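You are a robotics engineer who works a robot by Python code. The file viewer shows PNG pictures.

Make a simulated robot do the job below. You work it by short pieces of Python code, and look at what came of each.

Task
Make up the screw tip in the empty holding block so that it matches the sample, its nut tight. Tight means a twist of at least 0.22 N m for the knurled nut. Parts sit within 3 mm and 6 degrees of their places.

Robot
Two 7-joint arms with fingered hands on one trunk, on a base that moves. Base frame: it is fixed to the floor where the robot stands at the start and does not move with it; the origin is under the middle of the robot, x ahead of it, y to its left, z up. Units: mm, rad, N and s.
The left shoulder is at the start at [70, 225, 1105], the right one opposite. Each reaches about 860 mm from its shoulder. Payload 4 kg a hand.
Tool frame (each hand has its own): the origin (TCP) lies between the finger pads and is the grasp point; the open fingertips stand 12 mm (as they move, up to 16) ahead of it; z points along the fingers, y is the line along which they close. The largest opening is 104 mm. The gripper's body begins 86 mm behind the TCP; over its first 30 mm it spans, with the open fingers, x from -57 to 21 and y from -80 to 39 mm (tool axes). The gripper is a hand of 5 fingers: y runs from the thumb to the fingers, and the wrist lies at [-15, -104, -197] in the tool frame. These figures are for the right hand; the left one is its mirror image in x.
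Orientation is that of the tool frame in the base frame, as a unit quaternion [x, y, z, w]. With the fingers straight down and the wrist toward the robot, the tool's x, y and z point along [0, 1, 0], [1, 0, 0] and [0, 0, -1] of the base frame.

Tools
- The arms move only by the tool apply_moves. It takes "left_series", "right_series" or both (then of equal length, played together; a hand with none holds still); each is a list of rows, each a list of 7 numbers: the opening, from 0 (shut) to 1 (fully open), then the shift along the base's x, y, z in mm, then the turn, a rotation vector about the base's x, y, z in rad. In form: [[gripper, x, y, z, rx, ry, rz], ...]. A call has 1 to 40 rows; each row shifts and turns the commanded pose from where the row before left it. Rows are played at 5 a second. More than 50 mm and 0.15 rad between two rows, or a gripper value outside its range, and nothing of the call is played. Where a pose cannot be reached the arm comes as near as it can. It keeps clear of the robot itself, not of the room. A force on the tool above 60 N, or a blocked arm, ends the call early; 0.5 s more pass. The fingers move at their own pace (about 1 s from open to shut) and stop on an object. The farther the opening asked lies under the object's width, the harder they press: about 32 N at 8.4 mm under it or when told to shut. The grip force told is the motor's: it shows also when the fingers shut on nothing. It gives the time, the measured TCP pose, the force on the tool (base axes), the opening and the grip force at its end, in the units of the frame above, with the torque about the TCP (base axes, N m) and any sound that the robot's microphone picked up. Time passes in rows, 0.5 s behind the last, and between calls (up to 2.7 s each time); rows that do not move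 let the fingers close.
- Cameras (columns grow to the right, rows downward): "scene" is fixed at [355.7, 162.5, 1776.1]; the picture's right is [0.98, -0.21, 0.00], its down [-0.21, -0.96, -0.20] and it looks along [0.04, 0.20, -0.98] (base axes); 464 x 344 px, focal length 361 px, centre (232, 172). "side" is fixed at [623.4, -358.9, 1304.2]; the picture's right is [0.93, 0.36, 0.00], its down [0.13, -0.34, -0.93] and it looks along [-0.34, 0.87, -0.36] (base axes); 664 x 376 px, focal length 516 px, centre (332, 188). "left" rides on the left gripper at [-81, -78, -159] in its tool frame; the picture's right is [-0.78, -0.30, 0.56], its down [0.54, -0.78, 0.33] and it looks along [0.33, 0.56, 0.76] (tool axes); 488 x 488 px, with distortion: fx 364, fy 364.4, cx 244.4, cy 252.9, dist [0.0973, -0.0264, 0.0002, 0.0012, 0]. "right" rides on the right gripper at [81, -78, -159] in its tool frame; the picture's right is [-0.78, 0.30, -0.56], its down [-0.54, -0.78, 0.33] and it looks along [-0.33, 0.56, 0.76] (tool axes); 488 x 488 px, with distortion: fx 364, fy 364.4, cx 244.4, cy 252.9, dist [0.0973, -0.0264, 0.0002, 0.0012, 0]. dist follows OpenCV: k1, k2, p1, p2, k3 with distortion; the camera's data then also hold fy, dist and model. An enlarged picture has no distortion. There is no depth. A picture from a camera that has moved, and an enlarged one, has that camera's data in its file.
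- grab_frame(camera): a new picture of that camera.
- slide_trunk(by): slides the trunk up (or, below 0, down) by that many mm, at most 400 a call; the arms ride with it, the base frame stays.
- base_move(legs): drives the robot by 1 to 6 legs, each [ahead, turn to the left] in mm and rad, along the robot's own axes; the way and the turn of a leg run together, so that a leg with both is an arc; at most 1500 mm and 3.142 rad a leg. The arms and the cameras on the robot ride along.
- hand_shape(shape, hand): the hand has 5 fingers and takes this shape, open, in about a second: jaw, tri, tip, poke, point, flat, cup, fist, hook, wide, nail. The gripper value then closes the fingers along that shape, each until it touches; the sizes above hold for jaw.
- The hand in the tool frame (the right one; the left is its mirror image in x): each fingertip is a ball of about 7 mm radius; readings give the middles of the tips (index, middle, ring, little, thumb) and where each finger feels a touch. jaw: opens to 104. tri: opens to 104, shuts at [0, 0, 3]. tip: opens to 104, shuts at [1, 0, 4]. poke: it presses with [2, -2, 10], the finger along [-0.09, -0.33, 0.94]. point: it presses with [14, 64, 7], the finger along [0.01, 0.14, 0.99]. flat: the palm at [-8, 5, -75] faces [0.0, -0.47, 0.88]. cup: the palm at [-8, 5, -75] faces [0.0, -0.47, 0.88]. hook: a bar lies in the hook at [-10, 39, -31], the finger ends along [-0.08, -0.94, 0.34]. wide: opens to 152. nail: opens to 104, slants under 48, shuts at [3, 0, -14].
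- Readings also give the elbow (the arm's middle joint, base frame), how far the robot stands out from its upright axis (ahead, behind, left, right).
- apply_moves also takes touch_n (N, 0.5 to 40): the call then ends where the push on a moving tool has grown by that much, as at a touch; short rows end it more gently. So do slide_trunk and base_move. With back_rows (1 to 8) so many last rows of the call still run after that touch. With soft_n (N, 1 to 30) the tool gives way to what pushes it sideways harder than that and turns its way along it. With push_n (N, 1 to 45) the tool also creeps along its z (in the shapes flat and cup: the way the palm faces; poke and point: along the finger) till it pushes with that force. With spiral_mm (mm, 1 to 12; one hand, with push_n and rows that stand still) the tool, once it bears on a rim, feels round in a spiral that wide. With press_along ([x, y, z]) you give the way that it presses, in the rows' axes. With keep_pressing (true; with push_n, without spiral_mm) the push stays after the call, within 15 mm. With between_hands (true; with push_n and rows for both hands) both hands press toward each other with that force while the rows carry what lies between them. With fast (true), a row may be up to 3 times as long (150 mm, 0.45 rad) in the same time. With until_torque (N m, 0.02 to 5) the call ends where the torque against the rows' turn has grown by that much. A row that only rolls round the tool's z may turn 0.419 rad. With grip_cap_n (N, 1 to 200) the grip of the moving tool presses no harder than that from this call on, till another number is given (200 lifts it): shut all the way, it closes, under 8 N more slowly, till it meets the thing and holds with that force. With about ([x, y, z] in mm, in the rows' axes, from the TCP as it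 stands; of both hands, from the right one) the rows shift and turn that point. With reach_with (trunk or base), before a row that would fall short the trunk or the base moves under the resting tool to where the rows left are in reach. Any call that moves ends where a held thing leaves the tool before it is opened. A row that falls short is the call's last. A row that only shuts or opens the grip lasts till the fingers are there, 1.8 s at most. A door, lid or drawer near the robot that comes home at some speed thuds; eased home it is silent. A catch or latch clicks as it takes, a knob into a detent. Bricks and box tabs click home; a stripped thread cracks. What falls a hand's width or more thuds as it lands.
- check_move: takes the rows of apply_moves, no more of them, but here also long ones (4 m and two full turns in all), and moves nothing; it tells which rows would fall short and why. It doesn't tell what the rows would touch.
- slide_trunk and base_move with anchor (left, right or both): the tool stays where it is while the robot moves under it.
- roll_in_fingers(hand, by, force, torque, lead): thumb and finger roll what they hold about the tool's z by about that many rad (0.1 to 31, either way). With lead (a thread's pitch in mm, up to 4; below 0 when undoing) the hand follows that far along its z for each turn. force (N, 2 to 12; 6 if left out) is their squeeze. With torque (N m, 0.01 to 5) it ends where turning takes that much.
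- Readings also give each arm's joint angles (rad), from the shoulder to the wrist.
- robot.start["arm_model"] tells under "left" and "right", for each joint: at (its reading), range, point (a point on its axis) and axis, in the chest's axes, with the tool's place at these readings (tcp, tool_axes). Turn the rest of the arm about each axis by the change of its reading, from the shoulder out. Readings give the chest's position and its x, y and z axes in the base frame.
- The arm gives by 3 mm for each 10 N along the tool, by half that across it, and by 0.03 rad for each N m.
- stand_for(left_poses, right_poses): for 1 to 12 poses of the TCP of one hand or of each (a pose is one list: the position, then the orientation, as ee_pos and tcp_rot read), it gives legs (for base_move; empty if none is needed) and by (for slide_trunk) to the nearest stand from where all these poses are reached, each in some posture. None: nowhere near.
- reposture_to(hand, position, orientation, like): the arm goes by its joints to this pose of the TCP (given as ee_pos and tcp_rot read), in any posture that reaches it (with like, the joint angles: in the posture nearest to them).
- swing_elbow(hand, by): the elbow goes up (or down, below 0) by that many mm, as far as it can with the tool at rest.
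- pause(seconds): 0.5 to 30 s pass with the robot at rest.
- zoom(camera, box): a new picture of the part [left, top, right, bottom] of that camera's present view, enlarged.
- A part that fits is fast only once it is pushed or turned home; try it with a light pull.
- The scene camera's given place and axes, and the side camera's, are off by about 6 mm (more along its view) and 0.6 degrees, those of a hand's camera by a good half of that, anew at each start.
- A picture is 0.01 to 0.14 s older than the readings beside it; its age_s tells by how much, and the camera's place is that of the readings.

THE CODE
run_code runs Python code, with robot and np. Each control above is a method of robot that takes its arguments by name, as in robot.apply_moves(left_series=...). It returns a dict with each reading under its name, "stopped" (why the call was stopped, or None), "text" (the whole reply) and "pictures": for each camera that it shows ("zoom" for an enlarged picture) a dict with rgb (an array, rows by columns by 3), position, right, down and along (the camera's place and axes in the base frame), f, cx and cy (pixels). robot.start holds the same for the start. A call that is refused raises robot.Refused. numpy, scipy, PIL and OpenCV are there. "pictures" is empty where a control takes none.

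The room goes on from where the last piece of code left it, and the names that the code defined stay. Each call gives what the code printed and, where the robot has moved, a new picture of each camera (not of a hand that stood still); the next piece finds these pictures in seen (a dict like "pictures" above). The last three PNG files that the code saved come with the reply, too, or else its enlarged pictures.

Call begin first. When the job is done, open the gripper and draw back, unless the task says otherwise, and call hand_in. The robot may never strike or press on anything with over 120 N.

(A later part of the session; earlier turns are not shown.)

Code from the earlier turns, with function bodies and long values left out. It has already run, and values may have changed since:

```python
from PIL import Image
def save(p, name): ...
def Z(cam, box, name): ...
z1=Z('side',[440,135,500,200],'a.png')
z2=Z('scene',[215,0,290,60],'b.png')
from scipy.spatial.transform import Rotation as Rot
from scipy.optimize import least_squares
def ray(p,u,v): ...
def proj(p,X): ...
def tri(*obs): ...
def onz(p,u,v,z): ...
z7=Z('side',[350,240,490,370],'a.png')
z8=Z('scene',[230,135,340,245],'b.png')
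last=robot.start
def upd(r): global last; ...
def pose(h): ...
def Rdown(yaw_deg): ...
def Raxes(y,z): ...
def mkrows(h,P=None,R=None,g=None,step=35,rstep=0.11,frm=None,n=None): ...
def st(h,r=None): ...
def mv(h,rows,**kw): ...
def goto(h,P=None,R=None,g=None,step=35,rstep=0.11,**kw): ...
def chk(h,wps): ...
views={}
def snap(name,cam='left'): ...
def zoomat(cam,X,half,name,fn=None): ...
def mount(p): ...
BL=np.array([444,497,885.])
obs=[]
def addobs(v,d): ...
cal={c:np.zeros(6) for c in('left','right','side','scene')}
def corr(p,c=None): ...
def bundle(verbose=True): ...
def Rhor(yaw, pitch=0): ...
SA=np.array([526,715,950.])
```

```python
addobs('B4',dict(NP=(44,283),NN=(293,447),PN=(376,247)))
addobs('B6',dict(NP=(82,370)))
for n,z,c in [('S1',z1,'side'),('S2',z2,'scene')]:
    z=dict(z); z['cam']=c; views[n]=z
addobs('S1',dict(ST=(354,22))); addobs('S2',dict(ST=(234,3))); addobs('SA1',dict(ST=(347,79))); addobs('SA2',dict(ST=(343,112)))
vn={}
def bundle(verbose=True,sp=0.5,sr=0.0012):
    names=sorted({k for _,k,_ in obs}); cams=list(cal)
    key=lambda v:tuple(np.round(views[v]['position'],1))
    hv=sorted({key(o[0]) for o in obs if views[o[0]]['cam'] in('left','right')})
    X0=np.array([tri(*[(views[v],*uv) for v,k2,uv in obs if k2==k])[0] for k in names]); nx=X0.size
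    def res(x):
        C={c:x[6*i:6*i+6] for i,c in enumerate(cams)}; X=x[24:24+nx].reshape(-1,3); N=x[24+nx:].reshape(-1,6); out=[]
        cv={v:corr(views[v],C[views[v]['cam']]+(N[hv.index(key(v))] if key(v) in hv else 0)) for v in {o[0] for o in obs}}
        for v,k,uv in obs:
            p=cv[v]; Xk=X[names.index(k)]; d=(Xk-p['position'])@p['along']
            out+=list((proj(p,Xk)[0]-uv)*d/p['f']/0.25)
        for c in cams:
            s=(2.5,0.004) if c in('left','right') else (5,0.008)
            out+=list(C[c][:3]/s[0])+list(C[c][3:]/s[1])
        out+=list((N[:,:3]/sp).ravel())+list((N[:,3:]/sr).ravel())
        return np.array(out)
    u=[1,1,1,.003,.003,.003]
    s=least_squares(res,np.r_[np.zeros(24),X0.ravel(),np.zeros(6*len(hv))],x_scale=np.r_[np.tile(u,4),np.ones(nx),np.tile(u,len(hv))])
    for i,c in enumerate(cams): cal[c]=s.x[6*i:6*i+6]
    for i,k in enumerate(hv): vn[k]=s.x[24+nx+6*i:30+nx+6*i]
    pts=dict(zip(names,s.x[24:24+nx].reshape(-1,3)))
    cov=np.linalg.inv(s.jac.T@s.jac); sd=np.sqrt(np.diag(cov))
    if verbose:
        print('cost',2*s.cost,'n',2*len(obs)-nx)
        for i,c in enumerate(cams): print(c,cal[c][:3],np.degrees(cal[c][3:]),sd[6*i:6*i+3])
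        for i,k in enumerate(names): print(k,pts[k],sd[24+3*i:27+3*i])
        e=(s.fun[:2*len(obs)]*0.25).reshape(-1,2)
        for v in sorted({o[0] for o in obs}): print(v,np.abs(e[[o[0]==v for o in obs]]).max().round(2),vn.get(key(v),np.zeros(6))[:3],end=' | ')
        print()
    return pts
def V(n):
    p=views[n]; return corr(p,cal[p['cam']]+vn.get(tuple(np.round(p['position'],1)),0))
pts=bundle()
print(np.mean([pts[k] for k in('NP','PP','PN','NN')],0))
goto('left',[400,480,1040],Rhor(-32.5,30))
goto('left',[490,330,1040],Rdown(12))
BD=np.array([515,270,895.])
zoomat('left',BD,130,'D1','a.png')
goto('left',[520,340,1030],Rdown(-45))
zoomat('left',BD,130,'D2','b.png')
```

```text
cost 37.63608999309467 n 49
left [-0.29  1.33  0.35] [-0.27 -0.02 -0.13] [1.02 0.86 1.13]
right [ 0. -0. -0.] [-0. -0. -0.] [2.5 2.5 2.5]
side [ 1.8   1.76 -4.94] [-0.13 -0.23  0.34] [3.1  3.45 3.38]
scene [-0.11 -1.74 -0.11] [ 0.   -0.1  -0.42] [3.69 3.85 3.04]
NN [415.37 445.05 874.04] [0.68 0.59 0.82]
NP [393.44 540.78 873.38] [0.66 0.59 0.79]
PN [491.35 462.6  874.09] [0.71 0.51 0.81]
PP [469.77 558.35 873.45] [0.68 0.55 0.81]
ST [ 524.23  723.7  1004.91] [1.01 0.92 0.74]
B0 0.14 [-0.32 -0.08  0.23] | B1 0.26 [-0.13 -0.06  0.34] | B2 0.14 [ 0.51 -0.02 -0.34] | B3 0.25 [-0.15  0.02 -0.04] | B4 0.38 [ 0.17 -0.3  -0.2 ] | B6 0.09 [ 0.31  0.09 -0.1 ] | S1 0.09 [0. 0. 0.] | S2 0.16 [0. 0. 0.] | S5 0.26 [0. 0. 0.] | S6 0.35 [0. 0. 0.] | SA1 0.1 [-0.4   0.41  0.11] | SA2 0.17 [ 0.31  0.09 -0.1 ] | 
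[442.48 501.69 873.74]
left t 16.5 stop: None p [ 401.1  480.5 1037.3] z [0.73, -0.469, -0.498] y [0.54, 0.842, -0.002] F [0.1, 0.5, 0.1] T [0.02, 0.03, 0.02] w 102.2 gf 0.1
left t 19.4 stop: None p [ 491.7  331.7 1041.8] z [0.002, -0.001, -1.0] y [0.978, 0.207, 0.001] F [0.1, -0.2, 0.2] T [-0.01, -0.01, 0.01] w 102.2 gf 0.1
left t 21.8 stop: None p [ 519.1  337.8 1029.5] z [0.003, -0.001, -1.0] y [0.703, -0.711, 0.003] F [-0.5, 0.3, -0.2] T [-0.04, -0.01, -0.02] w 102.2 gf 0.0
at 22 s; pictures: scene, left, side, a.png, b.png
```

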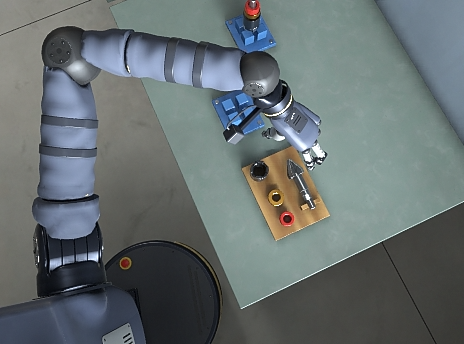

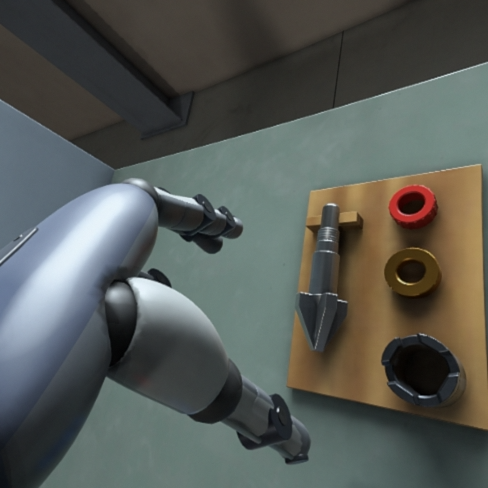

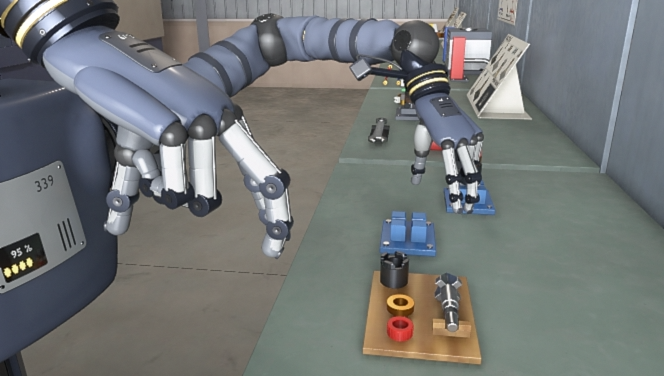

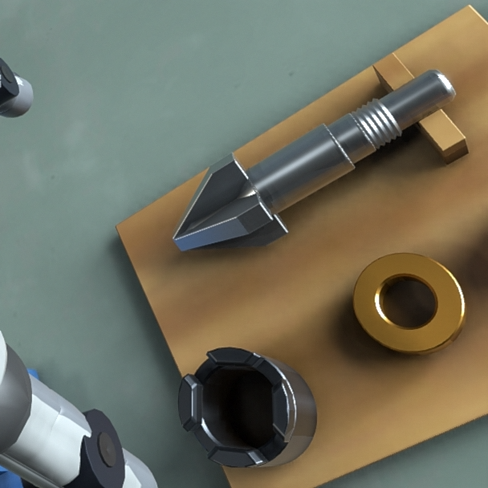

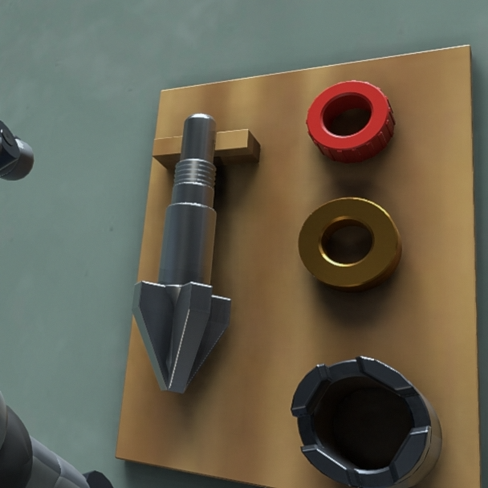

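```python
zoomat('left',[556,275,890],90,'D2b')
goto('left',[500,290,1030],Rdown(45))
zoomat('left',BD,140,'D3','a.png')
zoomat('left',[556,275,890],90,'D3b','b.png')
save(views['D2b'],'c.png')
```

```text
left t 25.1 stop: None p [ 500.5  290.1 1028.4] z [0.001, 0.002, -1.0] y [0.701, 0.713, 0.002] F [0.1, -0.4, -0.4] T [0.01, 0.03, 0.03] w 102.2 gf 0.0
at 25 s; pictures: scene, left, side, a.png, b.png, c.png
```

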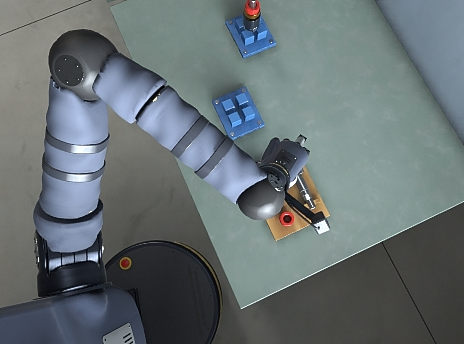

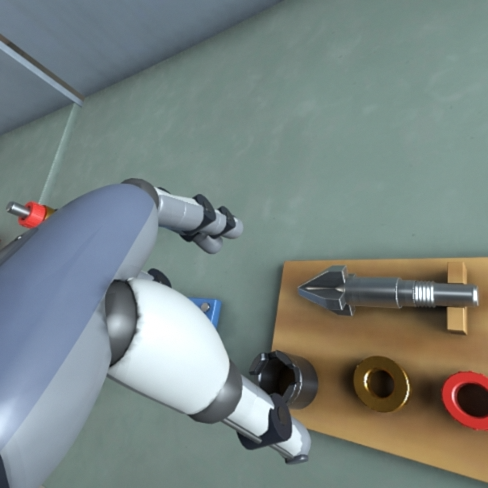

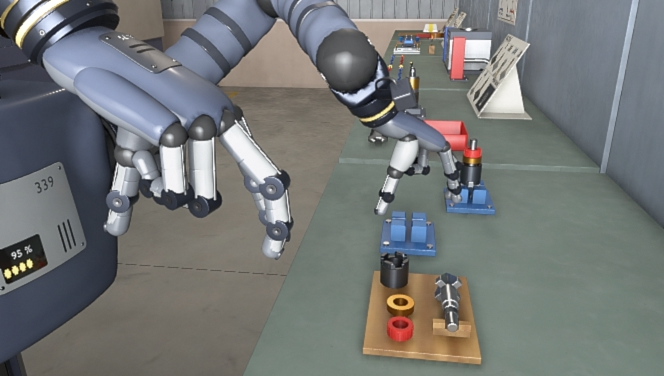

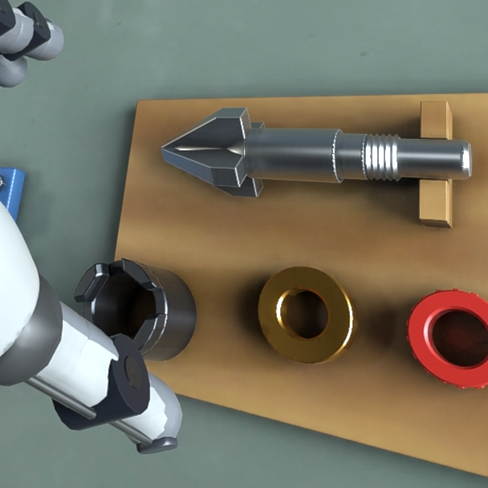

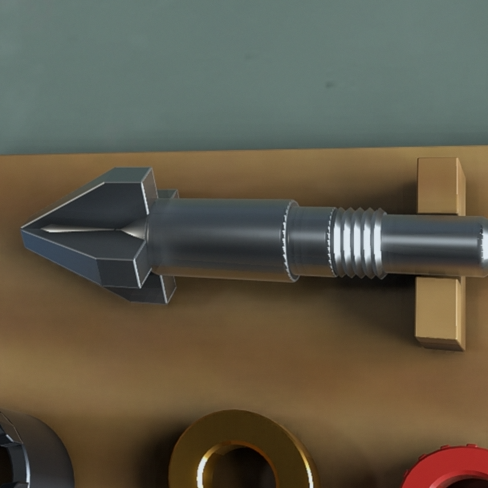

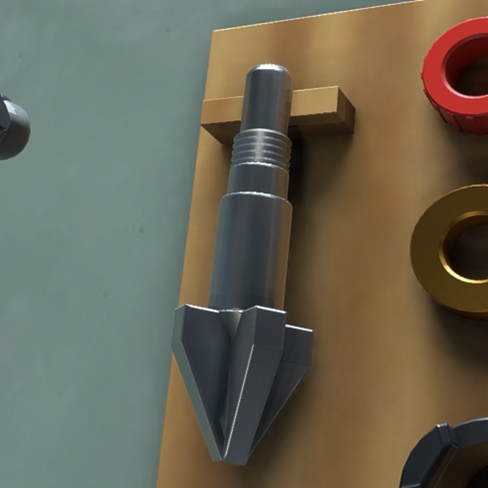

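```python
for n,z,c in [('S7',z7,'side'),('S8',z8,'scene')]:
    z=dict(z); z['cam']=c; views[n]=z
addobs('D1',dict(bPP=(116,226),bPN=(470,5),gold=(407,300)))
addobs('D2',dict(bPP=(117,458),bPN=(162,90),bNN=(470,45),gold=(347,241),red=(347,115)))
addobs('D3',dict(bPP=(137,100),gold=(302,315),red=(459,339)))
addobs('S7',dict(bNN=(167,312),bPN=(508,341),bPP=(466,107),bNP=(198,90),gold=(276,178),red=(275,241)))
addobs('S8',dict(bNN=(203,328),bPN=(373,251),bPP=(259,32),bNP=(96,104),gold=(205,195),red=(239,261)))
pts=bundle()
print(np.mean([pts[k] for k in('NP','PP','PN','NN')],0))
# shaft axis from the silhouette centre lines
def plane(v,a,b):
    o,d1=ray(V(v),*a);_,d2=ray(V(v),*b);n=np.cross(d1,d2);n/=np.linalg.norm(n);return n,n@o
pl=[plane('D2b',(248,300),(269,80)),plane('D3b',(170,238),(470,246)),plane('D1',(265,188),(440,85)),plane('S7',(415,140),(426,252))]
def axres(x):
    A=np.array([x[0],220,x[1]]);B=np.array([x[2],320,x[3]])
    return [n@P-d for n,d in pl for P in(A,B)]
s=least_squares(axres,[565,892,545,892]);print(s.x,s.fun)
A0=np.array([s.x[0],220,s.x[1]]);B0=np.array([s.x[2],320,s.x[3]]);ax=(B0-A0)/np.linalg.norm(B0-A0);print(ax,np.degrees(np.arctan2(-ax[0],ax[1])))
def onaxis(v,u,w,A0=A0,ax=ax):
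    o,d=ray(V(v),u,w);M=np.stack([ax,-d],1);t=np.linalg.lstsq(M,o-A0,rcond=None)[0];return t[0],np.linalg.norm(A0+t[0]*ax-o-t[1]*d)
for nm,uv in [('point',(22,236)),('thick end edge',(293,200)),('thick end edge2',(293,282)),('thread start',(335,207)),('thread end',(383,215)),('pilot',(440,215)),('pilot2',(440,277))]:
    print(nm,onaxis('D3b',*uv))
print('end',onaxis('D3',468,142),onaxis('D3',468,176))
for nm,a,b in [('finNtop_a',(256,306),(133,259)),('finNtop_b',(285,310),(137,287)),('finPtop_a',(186,305),(140,181)),('finPtop_b',(176,309),(153,168))]:
    X,e=tri((V('D2b'),*a),(V('D3b'),*b));t=(X-A0)@ax;print(nm,X,e,t,np.linalg.norm(X-A0-t*ax))
```

```text
cost 122.12754148186585 n 77
left [-0.89  1.06  1.13] [-0.32  0.11 -0.05] [0.81 0.75 0.85]
right [ 0.  0. -0.] [0. 0. 0.] [2.5 2.5 2.5]
side [ 3.7   4.47 -5.4 ] [ 0.06 -0.34  0.51] [1.91 2.24 2.18]
scene [7.77 5.53 5.98] [ 0.51 -0.58 -0.42] [2.84 3.21 1.87]
NN [415.24 445.51 873.94] [0.47 0.43 0.57]
NP [393.36 541.02 873.73] [0.49 0.48 0.58]
PN [491.11 462.95 873.85] [0.47 0.39 0.56]
PP [469.55 558.53 873.53] [0.49 0.46 0.6 ]
ST [ 524.43  722.74 1005.09] [0.74 0.73 0.65]
bNN [464.5  159.27 870.52] [0.65 0.71 0.96]
bNP [420.08 352.68 868.69] [0.52 0.55 0.75]
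bPN [608.66 191.11 870.93] [0.67 0.64 0.97]
bPP [564.9  384.41 869.89] [0.5  0.44 0.76]
gold [488.01 259.98 883.14] [0.52 0.52 0.83]
red [501.64 203.85 886.89] [0.58 0.6  0.9 ]
B0 0.16 [-0.44 -0.    0.27] | B1 0.26 [-0.21  0.05  0.37] | B2 0.17 [ 0.58  0.12 -0.33] | B3 0.21 [-0.29  0.05 -0.03] | B4 0.32 [-0.   -0.21 -0.18] | B6 0.14 [ 0.45  0.24 -0.05] | D1 0.28 [-0.63  0.17 -0.17] | D2 0.39 [-0.14 -0.77 -0.89] | D3 0.39 [ 0.98 -0.09  0.88] | S1 0.25 [0. 0. 0.] | S2 0.36 [0. 0. 0.] | S5 0.24 [0. 0. 0.] | S6 0.46 [0. 0. 0.] | S7 0.31 [0. 0. 0.] | S8 0.86 [0. 0. 0.] | SA1 0.12 [-0.33  0.49  0.18] | SA2 0.25 [ 0.45  0.24 -0.05] | 
[442.31 502.01 873.76]
[567.45 890.16 545.56 887.41] [-0.03 -0.4   0.33 -0.68 -0.1   0.69 -0.21  0.39]
[-0.21  0.98 -0.03] 12.344685103605386
point (np.float64(132.08895280899125), np.float64(1.6361734120741558))
thick end edge (np.float64(43.72901115953759), np.float64(11.79637816270309))
thick end edge2 (np.float64(43.79206084030883), np.float64(11.74990090295143))
thread start (np.float64(32.463818513113466), np.float64(9.970134095520397))
thread end (np.float64(20.22051150996031), np.float64(7.986608319003741))
pilot (np.float64(6.4400621404188305), np.float64(8.290495321118001))
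pilot2 (np.float64(6.676789845832858), np.float64(8.135371173475328))
end (np.float64(-4.9197155637532575), np.float64(7.332968078946092)) (np.float64(-4.673902475865396), np.float64(6.096344174394824))
finNtop_a [537.5  298.26 909.4 ] [0.07 0.07] 82.30829395661472 24.849465698471377
finNtop_b [530.48 296.48 904.59] [0.07 0.07] 82.19592625839692 25.834096701582627
finPtop_a [560.51 303.75 909.19] [0.33 0.33] 82.75410858444992 23.997969530137503
finPtop_b [567.38 304.77 901.58] [0.08 0.08] 82.48468935269327 22.630400616534136
at 25 s; pictures: none, as the robot has not moved
```

```python
BC=np.mean([pts[k] for k in('NP','PP','PN','NN')],0)
ex=(pts['PP']+pts['PN']-pts['NP']-pts['NN']);ey=(pts['PP']+pts['NP']-pts['PN']-pts['NN'])
byaw=(np.degrees(np.arctan2(ex[1],ex[0]))+np.degrees(np.arctan2(-ey[0],ey[1])))/2;print(byaw)
RB=Rot.from_euler('z',byaw,degrees=True)
for nm,o in [('NN outer top',[('B1',358,243),('B2',337,158),('B3',338,305)]),('NN outer bottom',[('B1',381,264),('B2',360,183),('B3',360,321)]),('NP outer top',[('B1',212,367),('B2',309,349),('B3',147,331)]),('PN outer top',[('B1',236,118),('B2',162,147),('B3',296,123)]),('PP outer top',[('B1',112,236),('B2',129,317),('B3',129,168)])]:
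    X,e=tri(*[(V(v),a,b) for v,a,b in o]);print(nm,X,RB.inv().apply(X-BC),e)
from PIL import ImageDraw
def circ(c,r,n=(0,0,1),k=48):
    n=np.array(n,float);n/=np.linalg.norm(n);a=np.cross(n,[1,0,0] if abs(n[0])<.9 else [0,1,0]);a/=np.linalg.norm(a);b=np.cross(n,a);t=np.linspace(0,2*np.pi,k+1)
    return np.array(c)+r*(np.outer(np.cos(t),a)+np.outer(np.sin(t),b))
def overlay(v,curves,fn=None,sc=2,crop=None):
    p=V(v) if isinstance(v,str) else v
    im=Image.fromarray(np.asarray(p['rgb']).astype(np.uint8));im=im.resize((im.width*sc,im.height*sc),Image.BICUBIC);d=ImageDraw.Draw(im)
    for c in curves:
        uv=proj(p,c)*sc
        if len(uv)==1: d.ellipse([uv[0,0]-3,uv[0,1]-3,uv[0,0]+3,uv[0,1]+3],outline=(0,255,0))
        else: d.line([tuple(x) for x in uv],fill=(0,255,0),width=1)
    if crop: im=im.crop([x*sc for x in crop])
    if fn: im.save(fn)
    return im
G=pts['gold'];N=pts['red'];K=np.array([459,332,910.])
cs=[circ(G,20),circ(G,10),circ(N,18),circ(N,10),circ(K,24),circ([K[0],K[1],870],24),circ([G[0],G[1],870],20),circ([N[0],N[1],870],18)]
overlay('D1',cs,'a.png');overlay('D2',cs,'b.png');overlay('D3',cs,'c.png')
```

```text
12.87714178208551
NN outer top [418.87 463.86 901.42] [-31.36 -31.96  27.66] [0.56 0.27 0.32]
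NN outer bottom [418.31 463.66 872.12] [-31.95 -32.03  -1.64] [0.43 0.23 0.32]
NP outer top [405.53 525.86 902.18] [-30.55  31.45  28.42] [0.62 1.1  1.71]
PN outer top [480.47 477.94 901.5 ] [ 31.83 -31.97  27.74] [0.16 0.19 0.24]
PP outer top [467.51 540.56 898.69] [33.15 31.97 24.93] [0.49 0.22 0.34]
at 25 s; pictures: a.png, b.png, c.png
```

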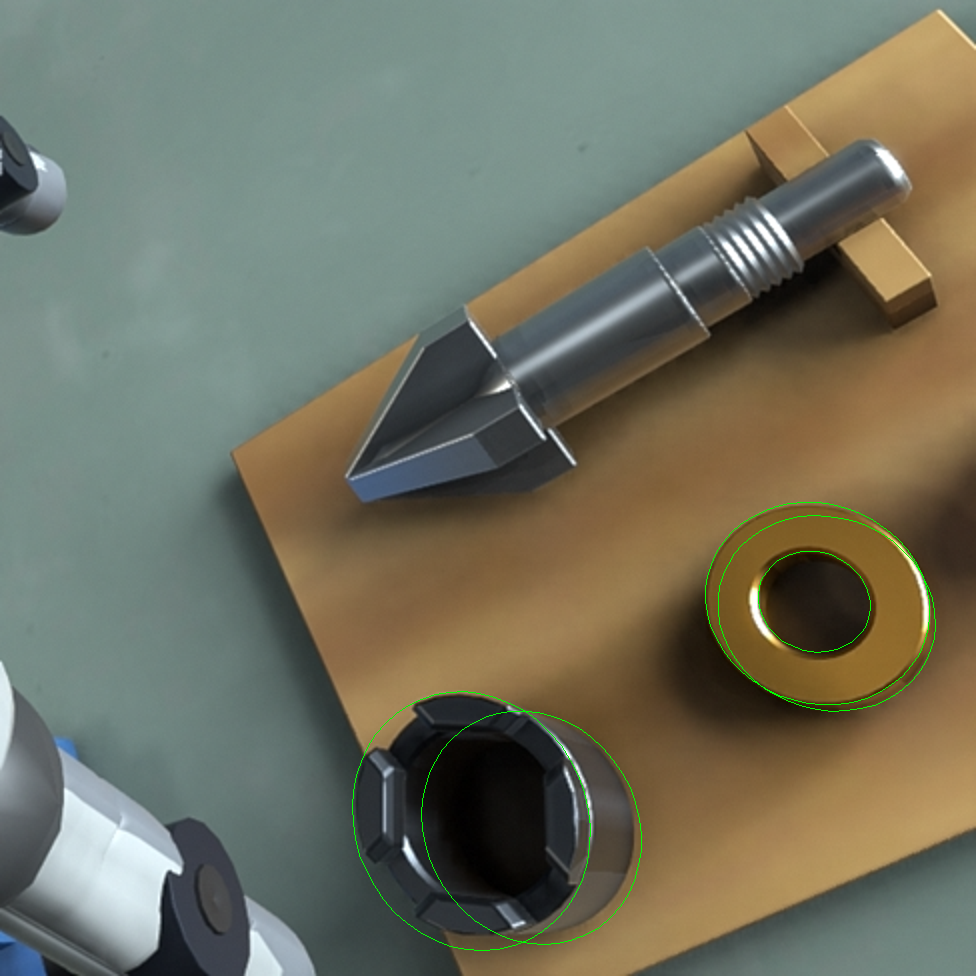

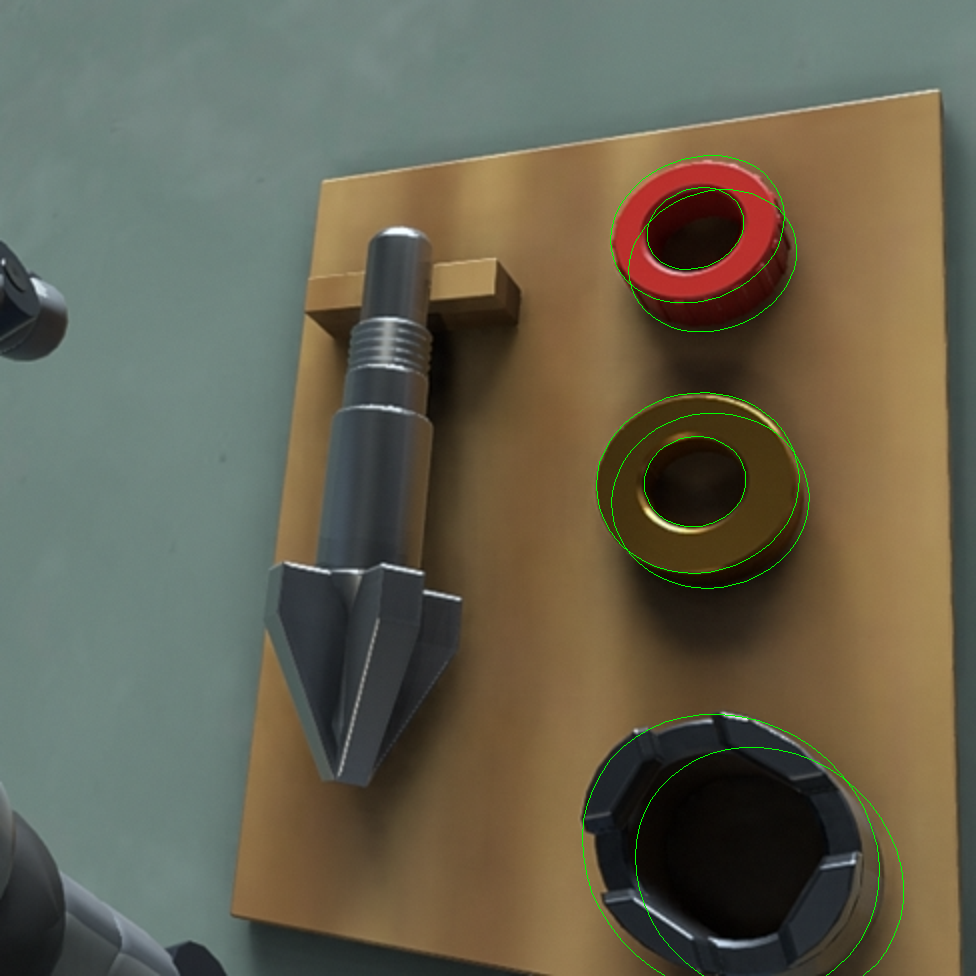

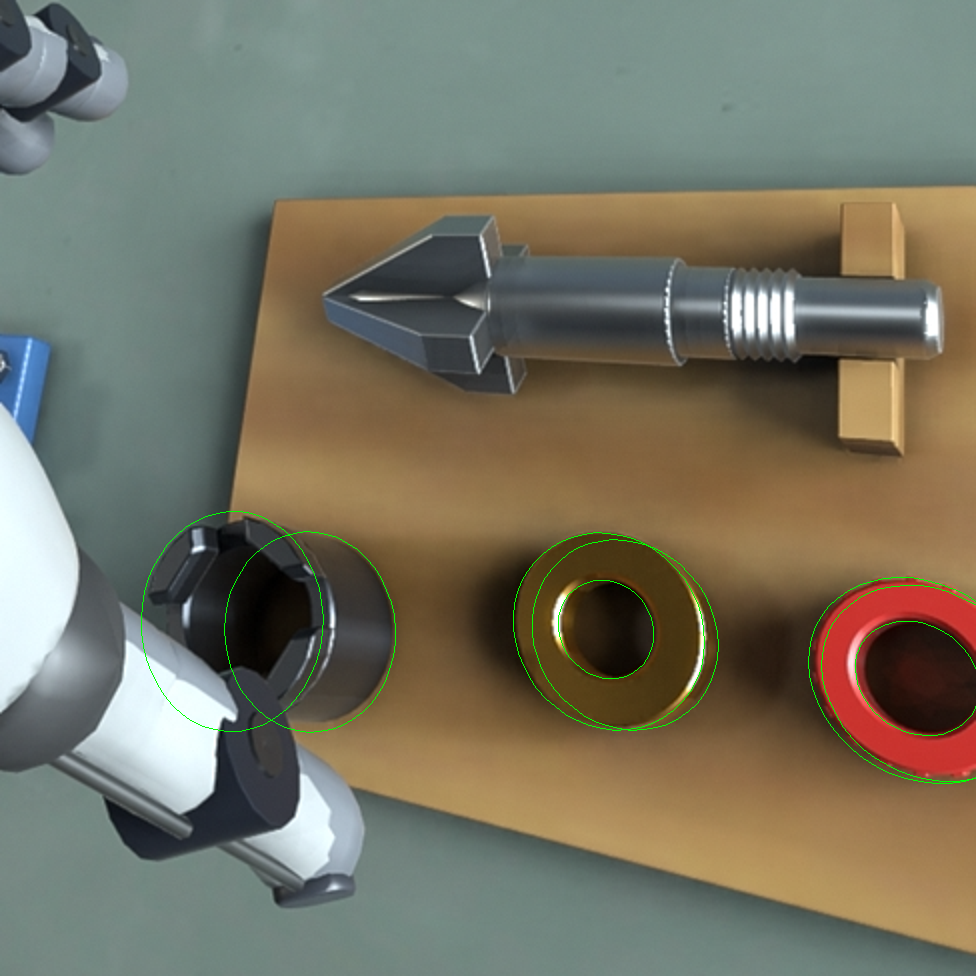

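```python
axh=np.array([-np.sin(np.radians(12.4)),np.cos(np.radians(12.4)),0]); ph=np.array([axh[1],-axh[0],0])
GP=A0+56*ax; GP[2]=889.5; print(GP)
tl=np.radians(10)
RG=Raxes(ph,np.array([0,0,-1])*np.cos(tl)+axh*np.sin(tl))
goto('left',GP+[0,-5,100],RG,g=0.45)
goto('left',GP-RG.apply([0,0,3])+[0,0,40],RG,g=0.45)
print(last['left_fingertips'])
def tipsW(h):
    P,R=pose(h); return P+R.apply(np.array(last[h+'_fingertips']))
print(tipsW('left'))
zoomat('left',GP+[0,0,20],110,'tmp','a.png'); mount(views['tmp'])
zoomat('side',GP+[0,0,20],50,'tmp2','b.png')
```

```text
[555.48 274.69 889.5 ]
left t 26.9 stop: None p [554.7 270.1 989.4] z [-0.037, 0.173, -0.984] y [0.977, 0.215, 0.001] F [-0.3, 0.6, -0.3] T [0.01, -0.01, 0.0] w 46.4 gf 0.1
left t 27.7 stop: None p [552.4 274.1 930.8] z [-0.042, 0.164, -0.986] y [0.977, 0.215, -0.006] F [-0.5, -0.4, -0.8] T [0.04, 0.02, 0.01] w 46.8 gf 0.2
[[-8.9, 31.6, 3.9], [8.5, 30.8, 4.4], [24.9, -7.2, -56.0], [37.0, -7.6, -62.1], [-0.2, -31.5, 2.8]]
[[584.97 272.97 925.27]
 [580.5  289.63 927.73]
 [542.46 287.33 990.25]
 [539.77 297.89 998.31]
 [521.56 267.59 928.19]]
mount [ -81.65  -77.96 -159.7 ] [[-0.7765, -0.297, 0.5558], [0.5351, -0.7766, 0.3326], [0.3329, 0.5556, 0.7619]]
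at 28 s; pictures: scene, left, side, a.png, b.png
```

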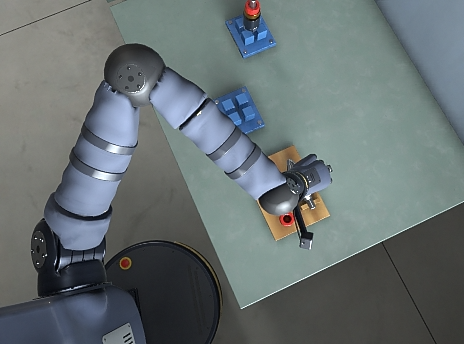

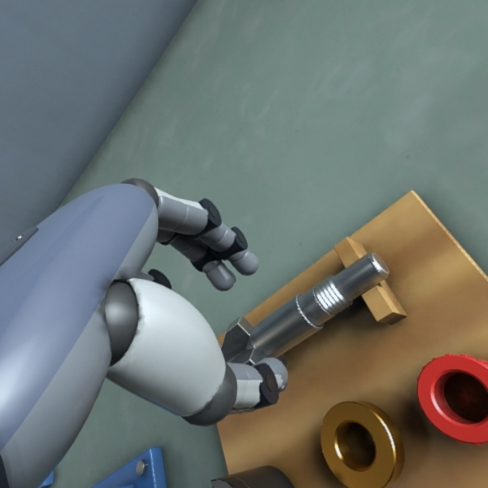

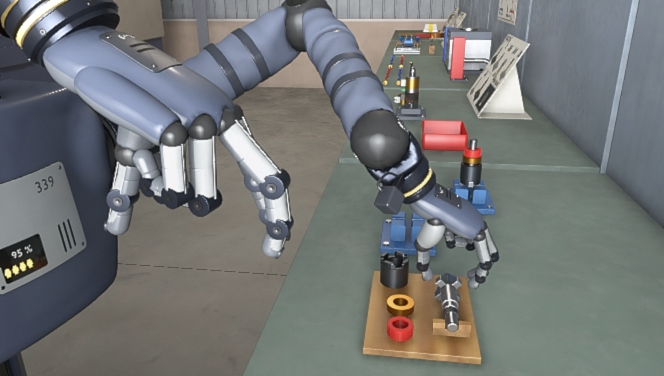

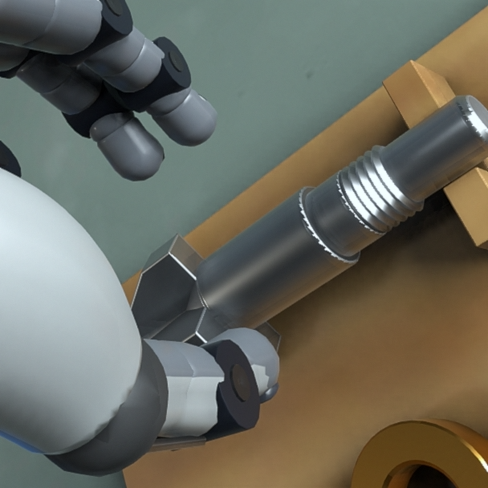

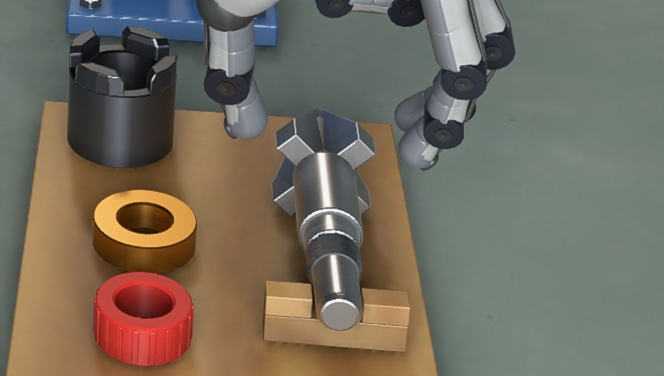

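```python
r=upd(robot.pause(seconds=1.0)); st('left')
p=zoomat('left',GP+[0,0,20],110,'G1'); mount(p)
MP={'left':np.array([-81.0,-78.3,-159.2]),'right':np.array([81,-78,-159.])}
Ml=np.array([[-0.7764,-0.2965,0.556],[0.5345,-0.7773,0.3318],[0.334,0.555,0.7619]]).T
MR={'left':Rot.from_matrix(Ml),'right':Rot.from_matrix(np.array([[-0.7765,0.2961,-0.5562],[-0.5341,-0.7777,0.3316],[-0.3344,0.5545,0.762]]).T)}
def campose(p):
    h=p['cam'];R=Rot.from_matrix(np.stack([p['right'],p['down'],p['along']],1))*MR[h].inv()
    return np.array(p['position'])-R.apply(MP[h]),R
P,R=campose(p);print(P)
q=V('G1')
def ball(q,c,r): return circ(c,r,n=np.array(c)-q['position'])
cs=[ball(q,P+R.apply(t),7) for t in np.array(last['left_fingertips'])[[0,1,4]]]
Ah=GP-56*axh
cs+=[circ(Ah+t*axh,rr,axh) for t,rr in[(44,12),(82,12),(20,10),(-5,8)]]
overlay(q,cs,'a.png')
```

```text
left t 28.7 stop: None p [554.3 273.7 932.5] z [-0.042, 0.164, -0.986] y [0.977, 0.215, -0.006] F [-0.2, 0.6, 0.0] T [0.0, 0.03, 0.0] w 46.8 gf 0.2
mount [ -81.07  -79.72 -158.37] [[-0.7767, -0.2962, 0.556], [0.5346, -0.7767, 0.333], [0.3332, 0.5559, 0.7616]]
[553.13 273.37 931.68]
at 29 s; pictures: scene, side, a.png
```

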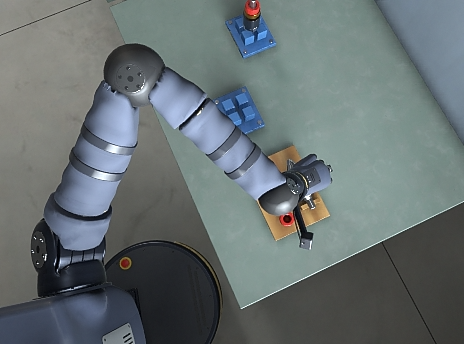

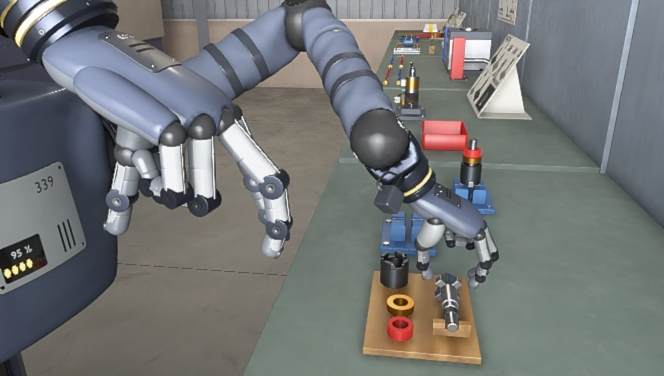

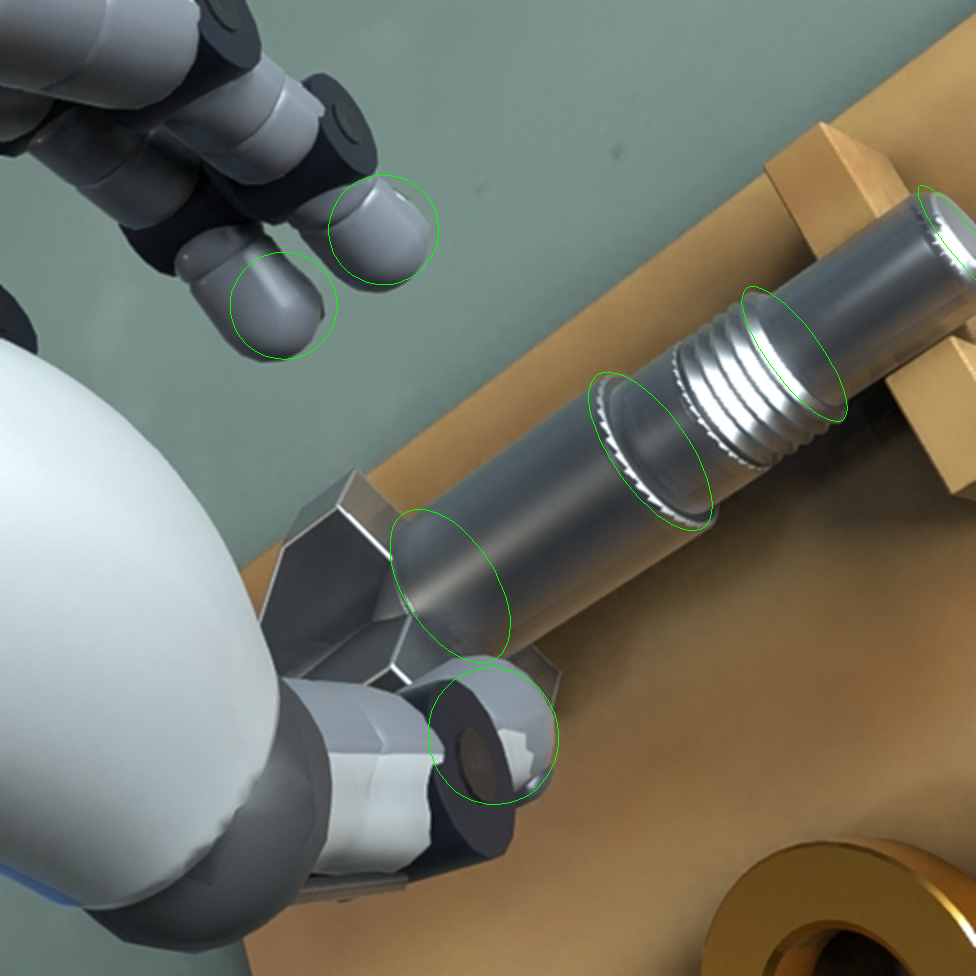

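```python
def cpose(h):
    p=dict(robot.grab_frame(camera=h)['pictures'][h]);p['cam']=h;return campose(p)
def go(h,P=None,R=None,g=None,step=35,rstep=0.11,**kw):
    r=mv(h,mkrows(h,P,R,g,step,rstep,frm=cpose(h)),**kw)
    p,Rr=cpose(h); print('   cam-pose',p,'err',None if P is None else p-np.array(P),None if R is None else np.degrees((Rr*R.inv()).as_rotvec()))
    return r
def hold(h,g,n=1,**kw): return mv(h,[[g,0,0,0,0,0,0]]*n,**kw)
GP=Ah+58*axh
T=GP-RG.apply([0,0,4.0])
go('left',T+[0,0,15],RG,step=12)
go('left',T,RG,step=6,touch_n=5)
zoomat('left',GP,90,'tmp','a.png')
zoomat('side',GP+[0,0,10],40,'tmp2','b.png')
```

```text
left t 29.5 stop: None p [555.5 276.5 909.4] z [-0.039, 0.171, -0.984] y [0.976, 0.216, -0.001] F [0.8, 0.3, 0.0] T [-0.02, 0.0, 0.0] w 46.8 gf 0.1
   cam-pose [555.46 276.26 907.83] err [ 0.27  0.3  -0.61] [ 0.15 -0.03 -0.04]
left t 30.6 stop: None p [557.4 276.3 896. ] z [-0.039, 0.172, -0.984] y [0.976, 0.217, -0.001] F [0.0, -0.5, -0.3] T [-0.02, -0.03, -0.03] w 46.8 gf 0.0
   cam-pose [556.49 276.17 893.94] err [1.29 0.21 0.5 ] [ 0.13 -0.07 -0.09]
at 31 s; pictures: scene, left, side, a.png, b.png
```

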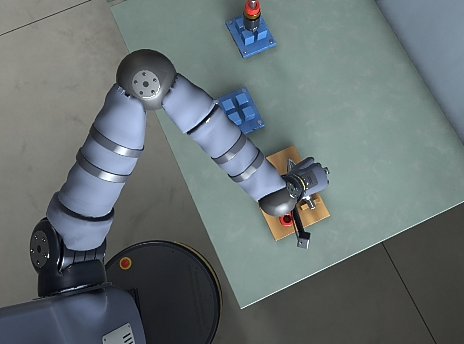

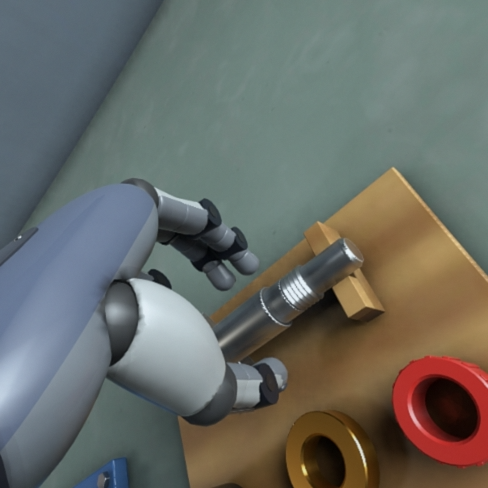

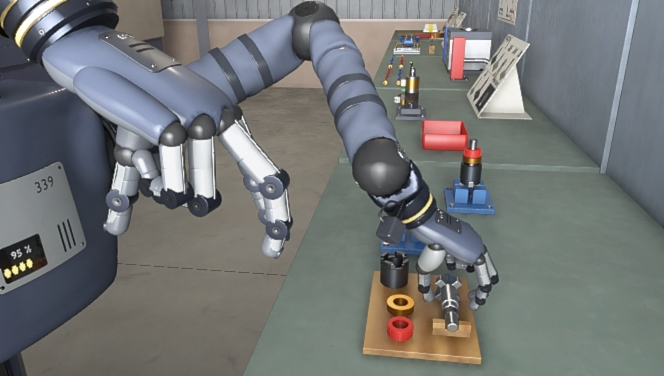

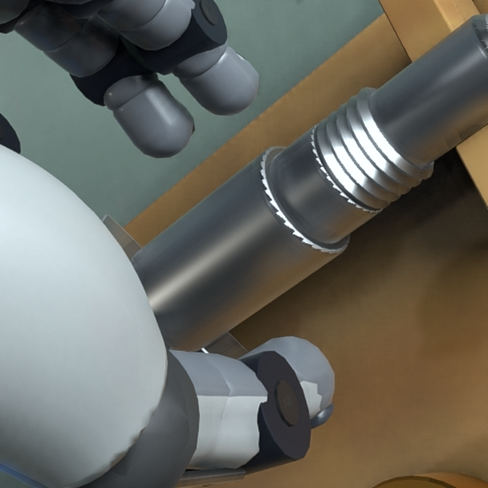

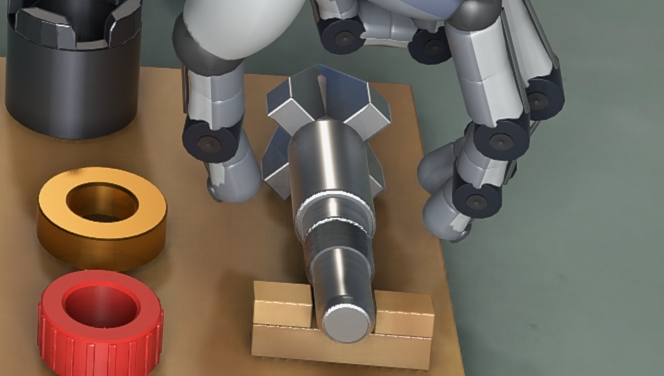

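```python
mv('left',[[0.45,-1.2,0,-1.2,0,0,0]])
hold('left',0.3); r=hold('left',0.0,2); print(r['text'])
zoomat('side',GP+[0,0,10],40,'tmp2','a.png')
mv('left',[[0,0,0,4,0,0,0]]*4+[[0,0,0,0,0,0,0]]*3)
print(last['left_fingertips'])
zoomat('left',GP+[0,0,16],110,'tmp','b.png')
zoomat('side',GP+[0,0,20],40,'tmp2','c.png')
```

```text
left t 31.0 stop: None p [555.7 276.5 894.2] z [-0.039, 0.172, -0.984] y [0.976, 0.217, -0.001] F [-0.5, -0.1, 0.0] T [-0.03, 0.02, -0.01] w 46.8 gf 0.0
left t 32.3 stop: None p [555.9 276.7 894.3] z [-0.037, 0.17, -0.985] y [0.976, 0.216, 0.001] F [-0.8, 0.2, -0.6] T [-0.02, 0.02, 0.01] w 29.5 gf 0.1
left t 33.8 stop: None p [555.4 276.3 894.1] z [-0.04, 0.17, -0.985] y [0.977, 0.215, -0.002] F [0.1, -0.5, 0.0] T [0.03, 0.0, -0.09] w 16.5 gf 31.9
time: 33.8
left_ee_pos: [555.4, 276.3, 894.1]
left_tcp_rot: [0.624, 0.776, 0.054, -0.069]
left_force: [0.1, -0.5, 0.0]
left_mean force: [-0.09, 0.26, 0.43]
left_torque: [0.03, 0.0, -0.09]
left_grip_width: 16.5
left_grasp_force: 31.9
left_shape: tri
left_fingertips: [[-8.3, 17.9, 4.6], [9.6, 15.4, 3.4], [25.5, -7.3, -61.4], [35.7, -7.2, -67.7], [0.4, -15.2, 2.7]]
left_touch: [[-7.7, 12.6, 4.8], [8.5, 12.5, 4.0], -, -, [-0.1, -10.3, 3.5]]
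left_joint angles: [-0.937, 2.389, 0.695, 1.965, 1.105, -1.051, 1.484]
left_elbow: [279.7, 446.0, 1238.7]
right_ee_pos: [421.8, -101.6, 1150.7]
right_tcp_rot: [0.644, 0.765, 0.001, -0.001]
right_force: [0.3, 0.3, 0.5]
right_mean force: [0.01, -0.04, 0.27]
right_torque: [-0.01, 0.0, -0.02]
right_grip_width: 101.9
right_grasp_force: 0.2
right_shape: tri
right_fingertips: [[8.7, 57.8, 3.0], [-8.9, 58.1, 4.1], [-25.4, -7.3, -55.9], [-35.8, -7.7, -62.3], [-0.1, -59.9, 2.2]]
right_joint angles: [2.087, 0.712, -1.276, 2.077, 1.616, -1.7, 1.222]
right_elbow: [294.4, -425.8, 1237.0]
left joints allow a turn about the tool's z of: [2.094, -0.698]
trunk travel left (down, up): [-600.0, 340.0]
robot x, y, heading: [2.3, 2.1, -0.004]
stands out: [611.0, 270.0, 521.0, 497.0]
chest position: [1.0, -0.4, 1104.4]
chest axes: [[1.0, 0.0, -0.0001], [0.0, 1.0, 0.0], [0.0001, 0.0, 1.0]]
left t 35.4 stop: None p [556.5 275.3 909.8] z [-0.04, 0.17, -0.985] y [0.976, 0.216, -0.002] F [0.6, -0.3, -3.2] T [-0.07, -0.01, -0.02] w 16.2 gf 31.9
[[-5.6, 16.9, 4.1], [13.0, 14.7, 2.8], [24.6, -3.9, -64.5], [35.9, -5.9, -70.8], [0.4, -15.2, 2.7]]
at 35 s; pictures: scene, left, side, a.png, b.png, c.png
```

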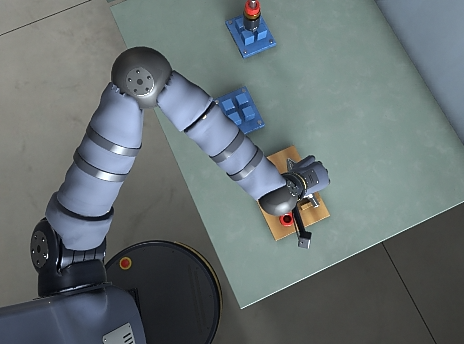

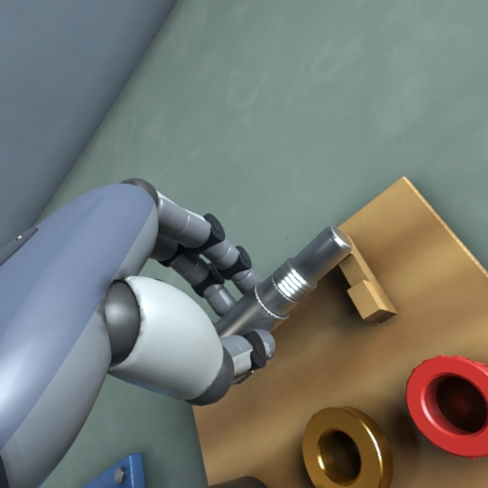

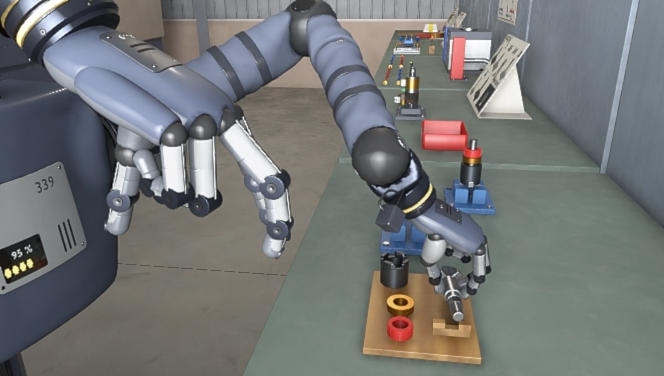

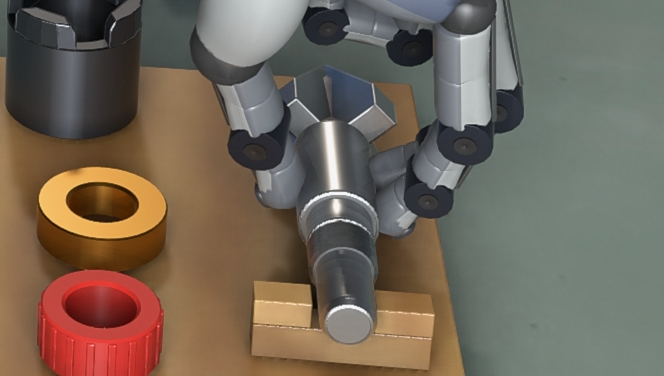

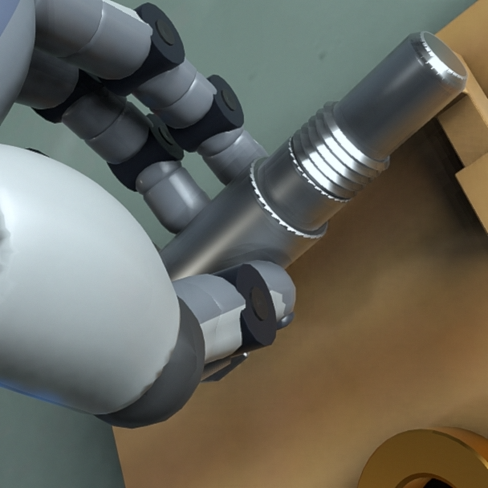

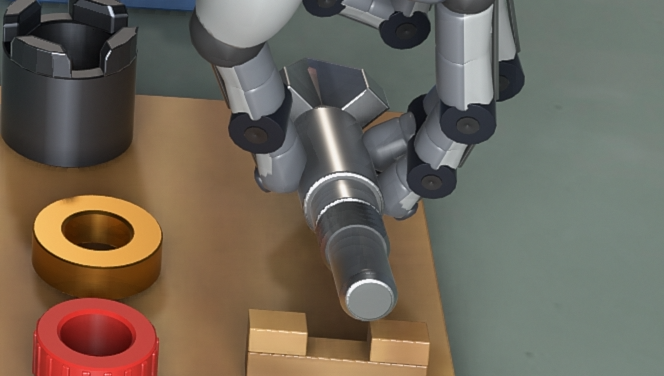

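```python
r=upd(robot.pause(seconds=3)); print(r['left_fingertips'],r['left_touch'],r['left_mean force'] if 'left_mean force' in r else r['left_force'],r['left_torque'])
zoomat('left',GP+[0,0,16],110,'H1','b.png')
zoomat('side',GP+[0,0,20],40,'H1s','c.png')
```

```text
Traceback (most recent call last):
  File "code20", line 2, in <module>
    r=upd(robot.pause(seconds=3)); print(r['left_fingertips'],r['left_touch'],r['left_mean force'] if 'left_mean force' in r else r['left_force'],r['left_torque'])
                                                              ~^^^^^^^^^^^^^^
KeyError: 'left_touch'
at 38 s; pictures: scene, left, side
```

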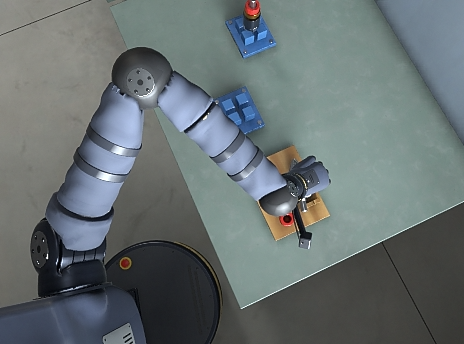

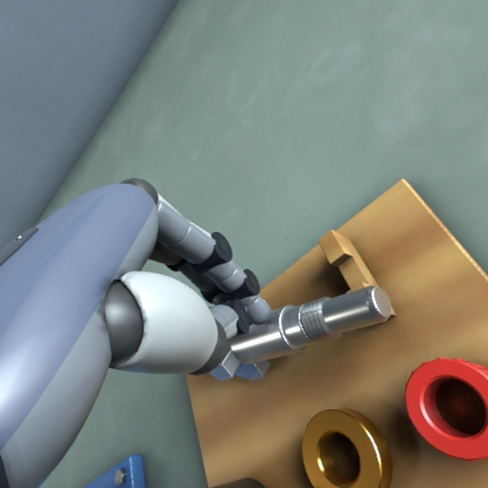

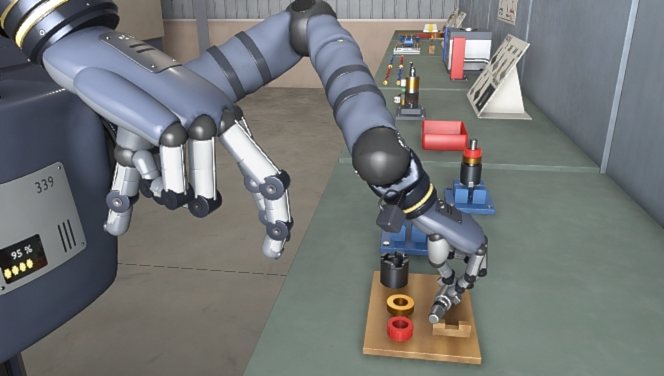

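```python
print(r['text'])
zoomat('left',GP+[0,0,16],120,'H1','a.png')
zoomat('side',GP+[0,0,20],45,'H1s','b.png')
zoomat('scene',GP+[0,0,20],35,'H1c','c.png')
```

```text
time: 38.4
left_ee_pos: [557.1, 275.0, 910.3]
left_tcp_rot: [0.624, 0.777, 0.055, -0.068]
left_force: [0.8, -0.6, 0.3]
left_mean force: [0.3, 0.33, 0.93]
left_torque: [0.01, 0.02, 0.0]
left_grip_width: 0.0
left_grasp_force: 17.0
left_shape: tri
left_fingertips: [[-5.8, -0.2, 1.2], [9.7, 9.2, 4.3], [24.6, -6.9, -60.0], [36.4, -7.7, -67.2], [3.9, 4.1, -1.5]]
left_joint angles: [-0.901, 2.388, 0.703, 1.963, 1.148, -1.063, 1.45]
left_elbow: [273.8, 440.1, 1249.2]
right_ee_pos: [422.1, -103.2, 1149.7]
right_tcp_rot: [0.644, 0.765, 0.001, -0.001]
right_force: [0.2, 0.0, 0.3]
right_mean force: [-0.07, 0.22, -0.02]
right_torque: [0.01, 0.01, -0.03]
right_grip_width: 101.9
right_grasp_force: 0.0
right_shape: tri
right_fingertips: [[8.7, 57.8, 3.0], [-8.9, 58.1, 4.1], [-25.4, -7.3, -55.9], [-35.8, -7.7, -62.3], [-0.1, -59.9, 2.2]]
right_joint angles: [2.087, 0.712, -1.276, 2.077, 1.616, -1.7, 1.222]
right_elbow: [295.9, -426.1, 1238.2]
trunk travel left (down, up): [-600.0, 340.0]
robot x, y, heading: [2.3, 2.1, -0.004]
stands out: [605.0, 270.0, 521.0, 498.0]
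chest position: [0.6, -0.0, 1105.3]
chest axes: [[1.0, -0.0002, -0.0003], [0.0002, 1.0, 0.0001], [0.0003, -0.0001, 1.0]]
at 38 s; pictures: a.png, b.png, c.png
```

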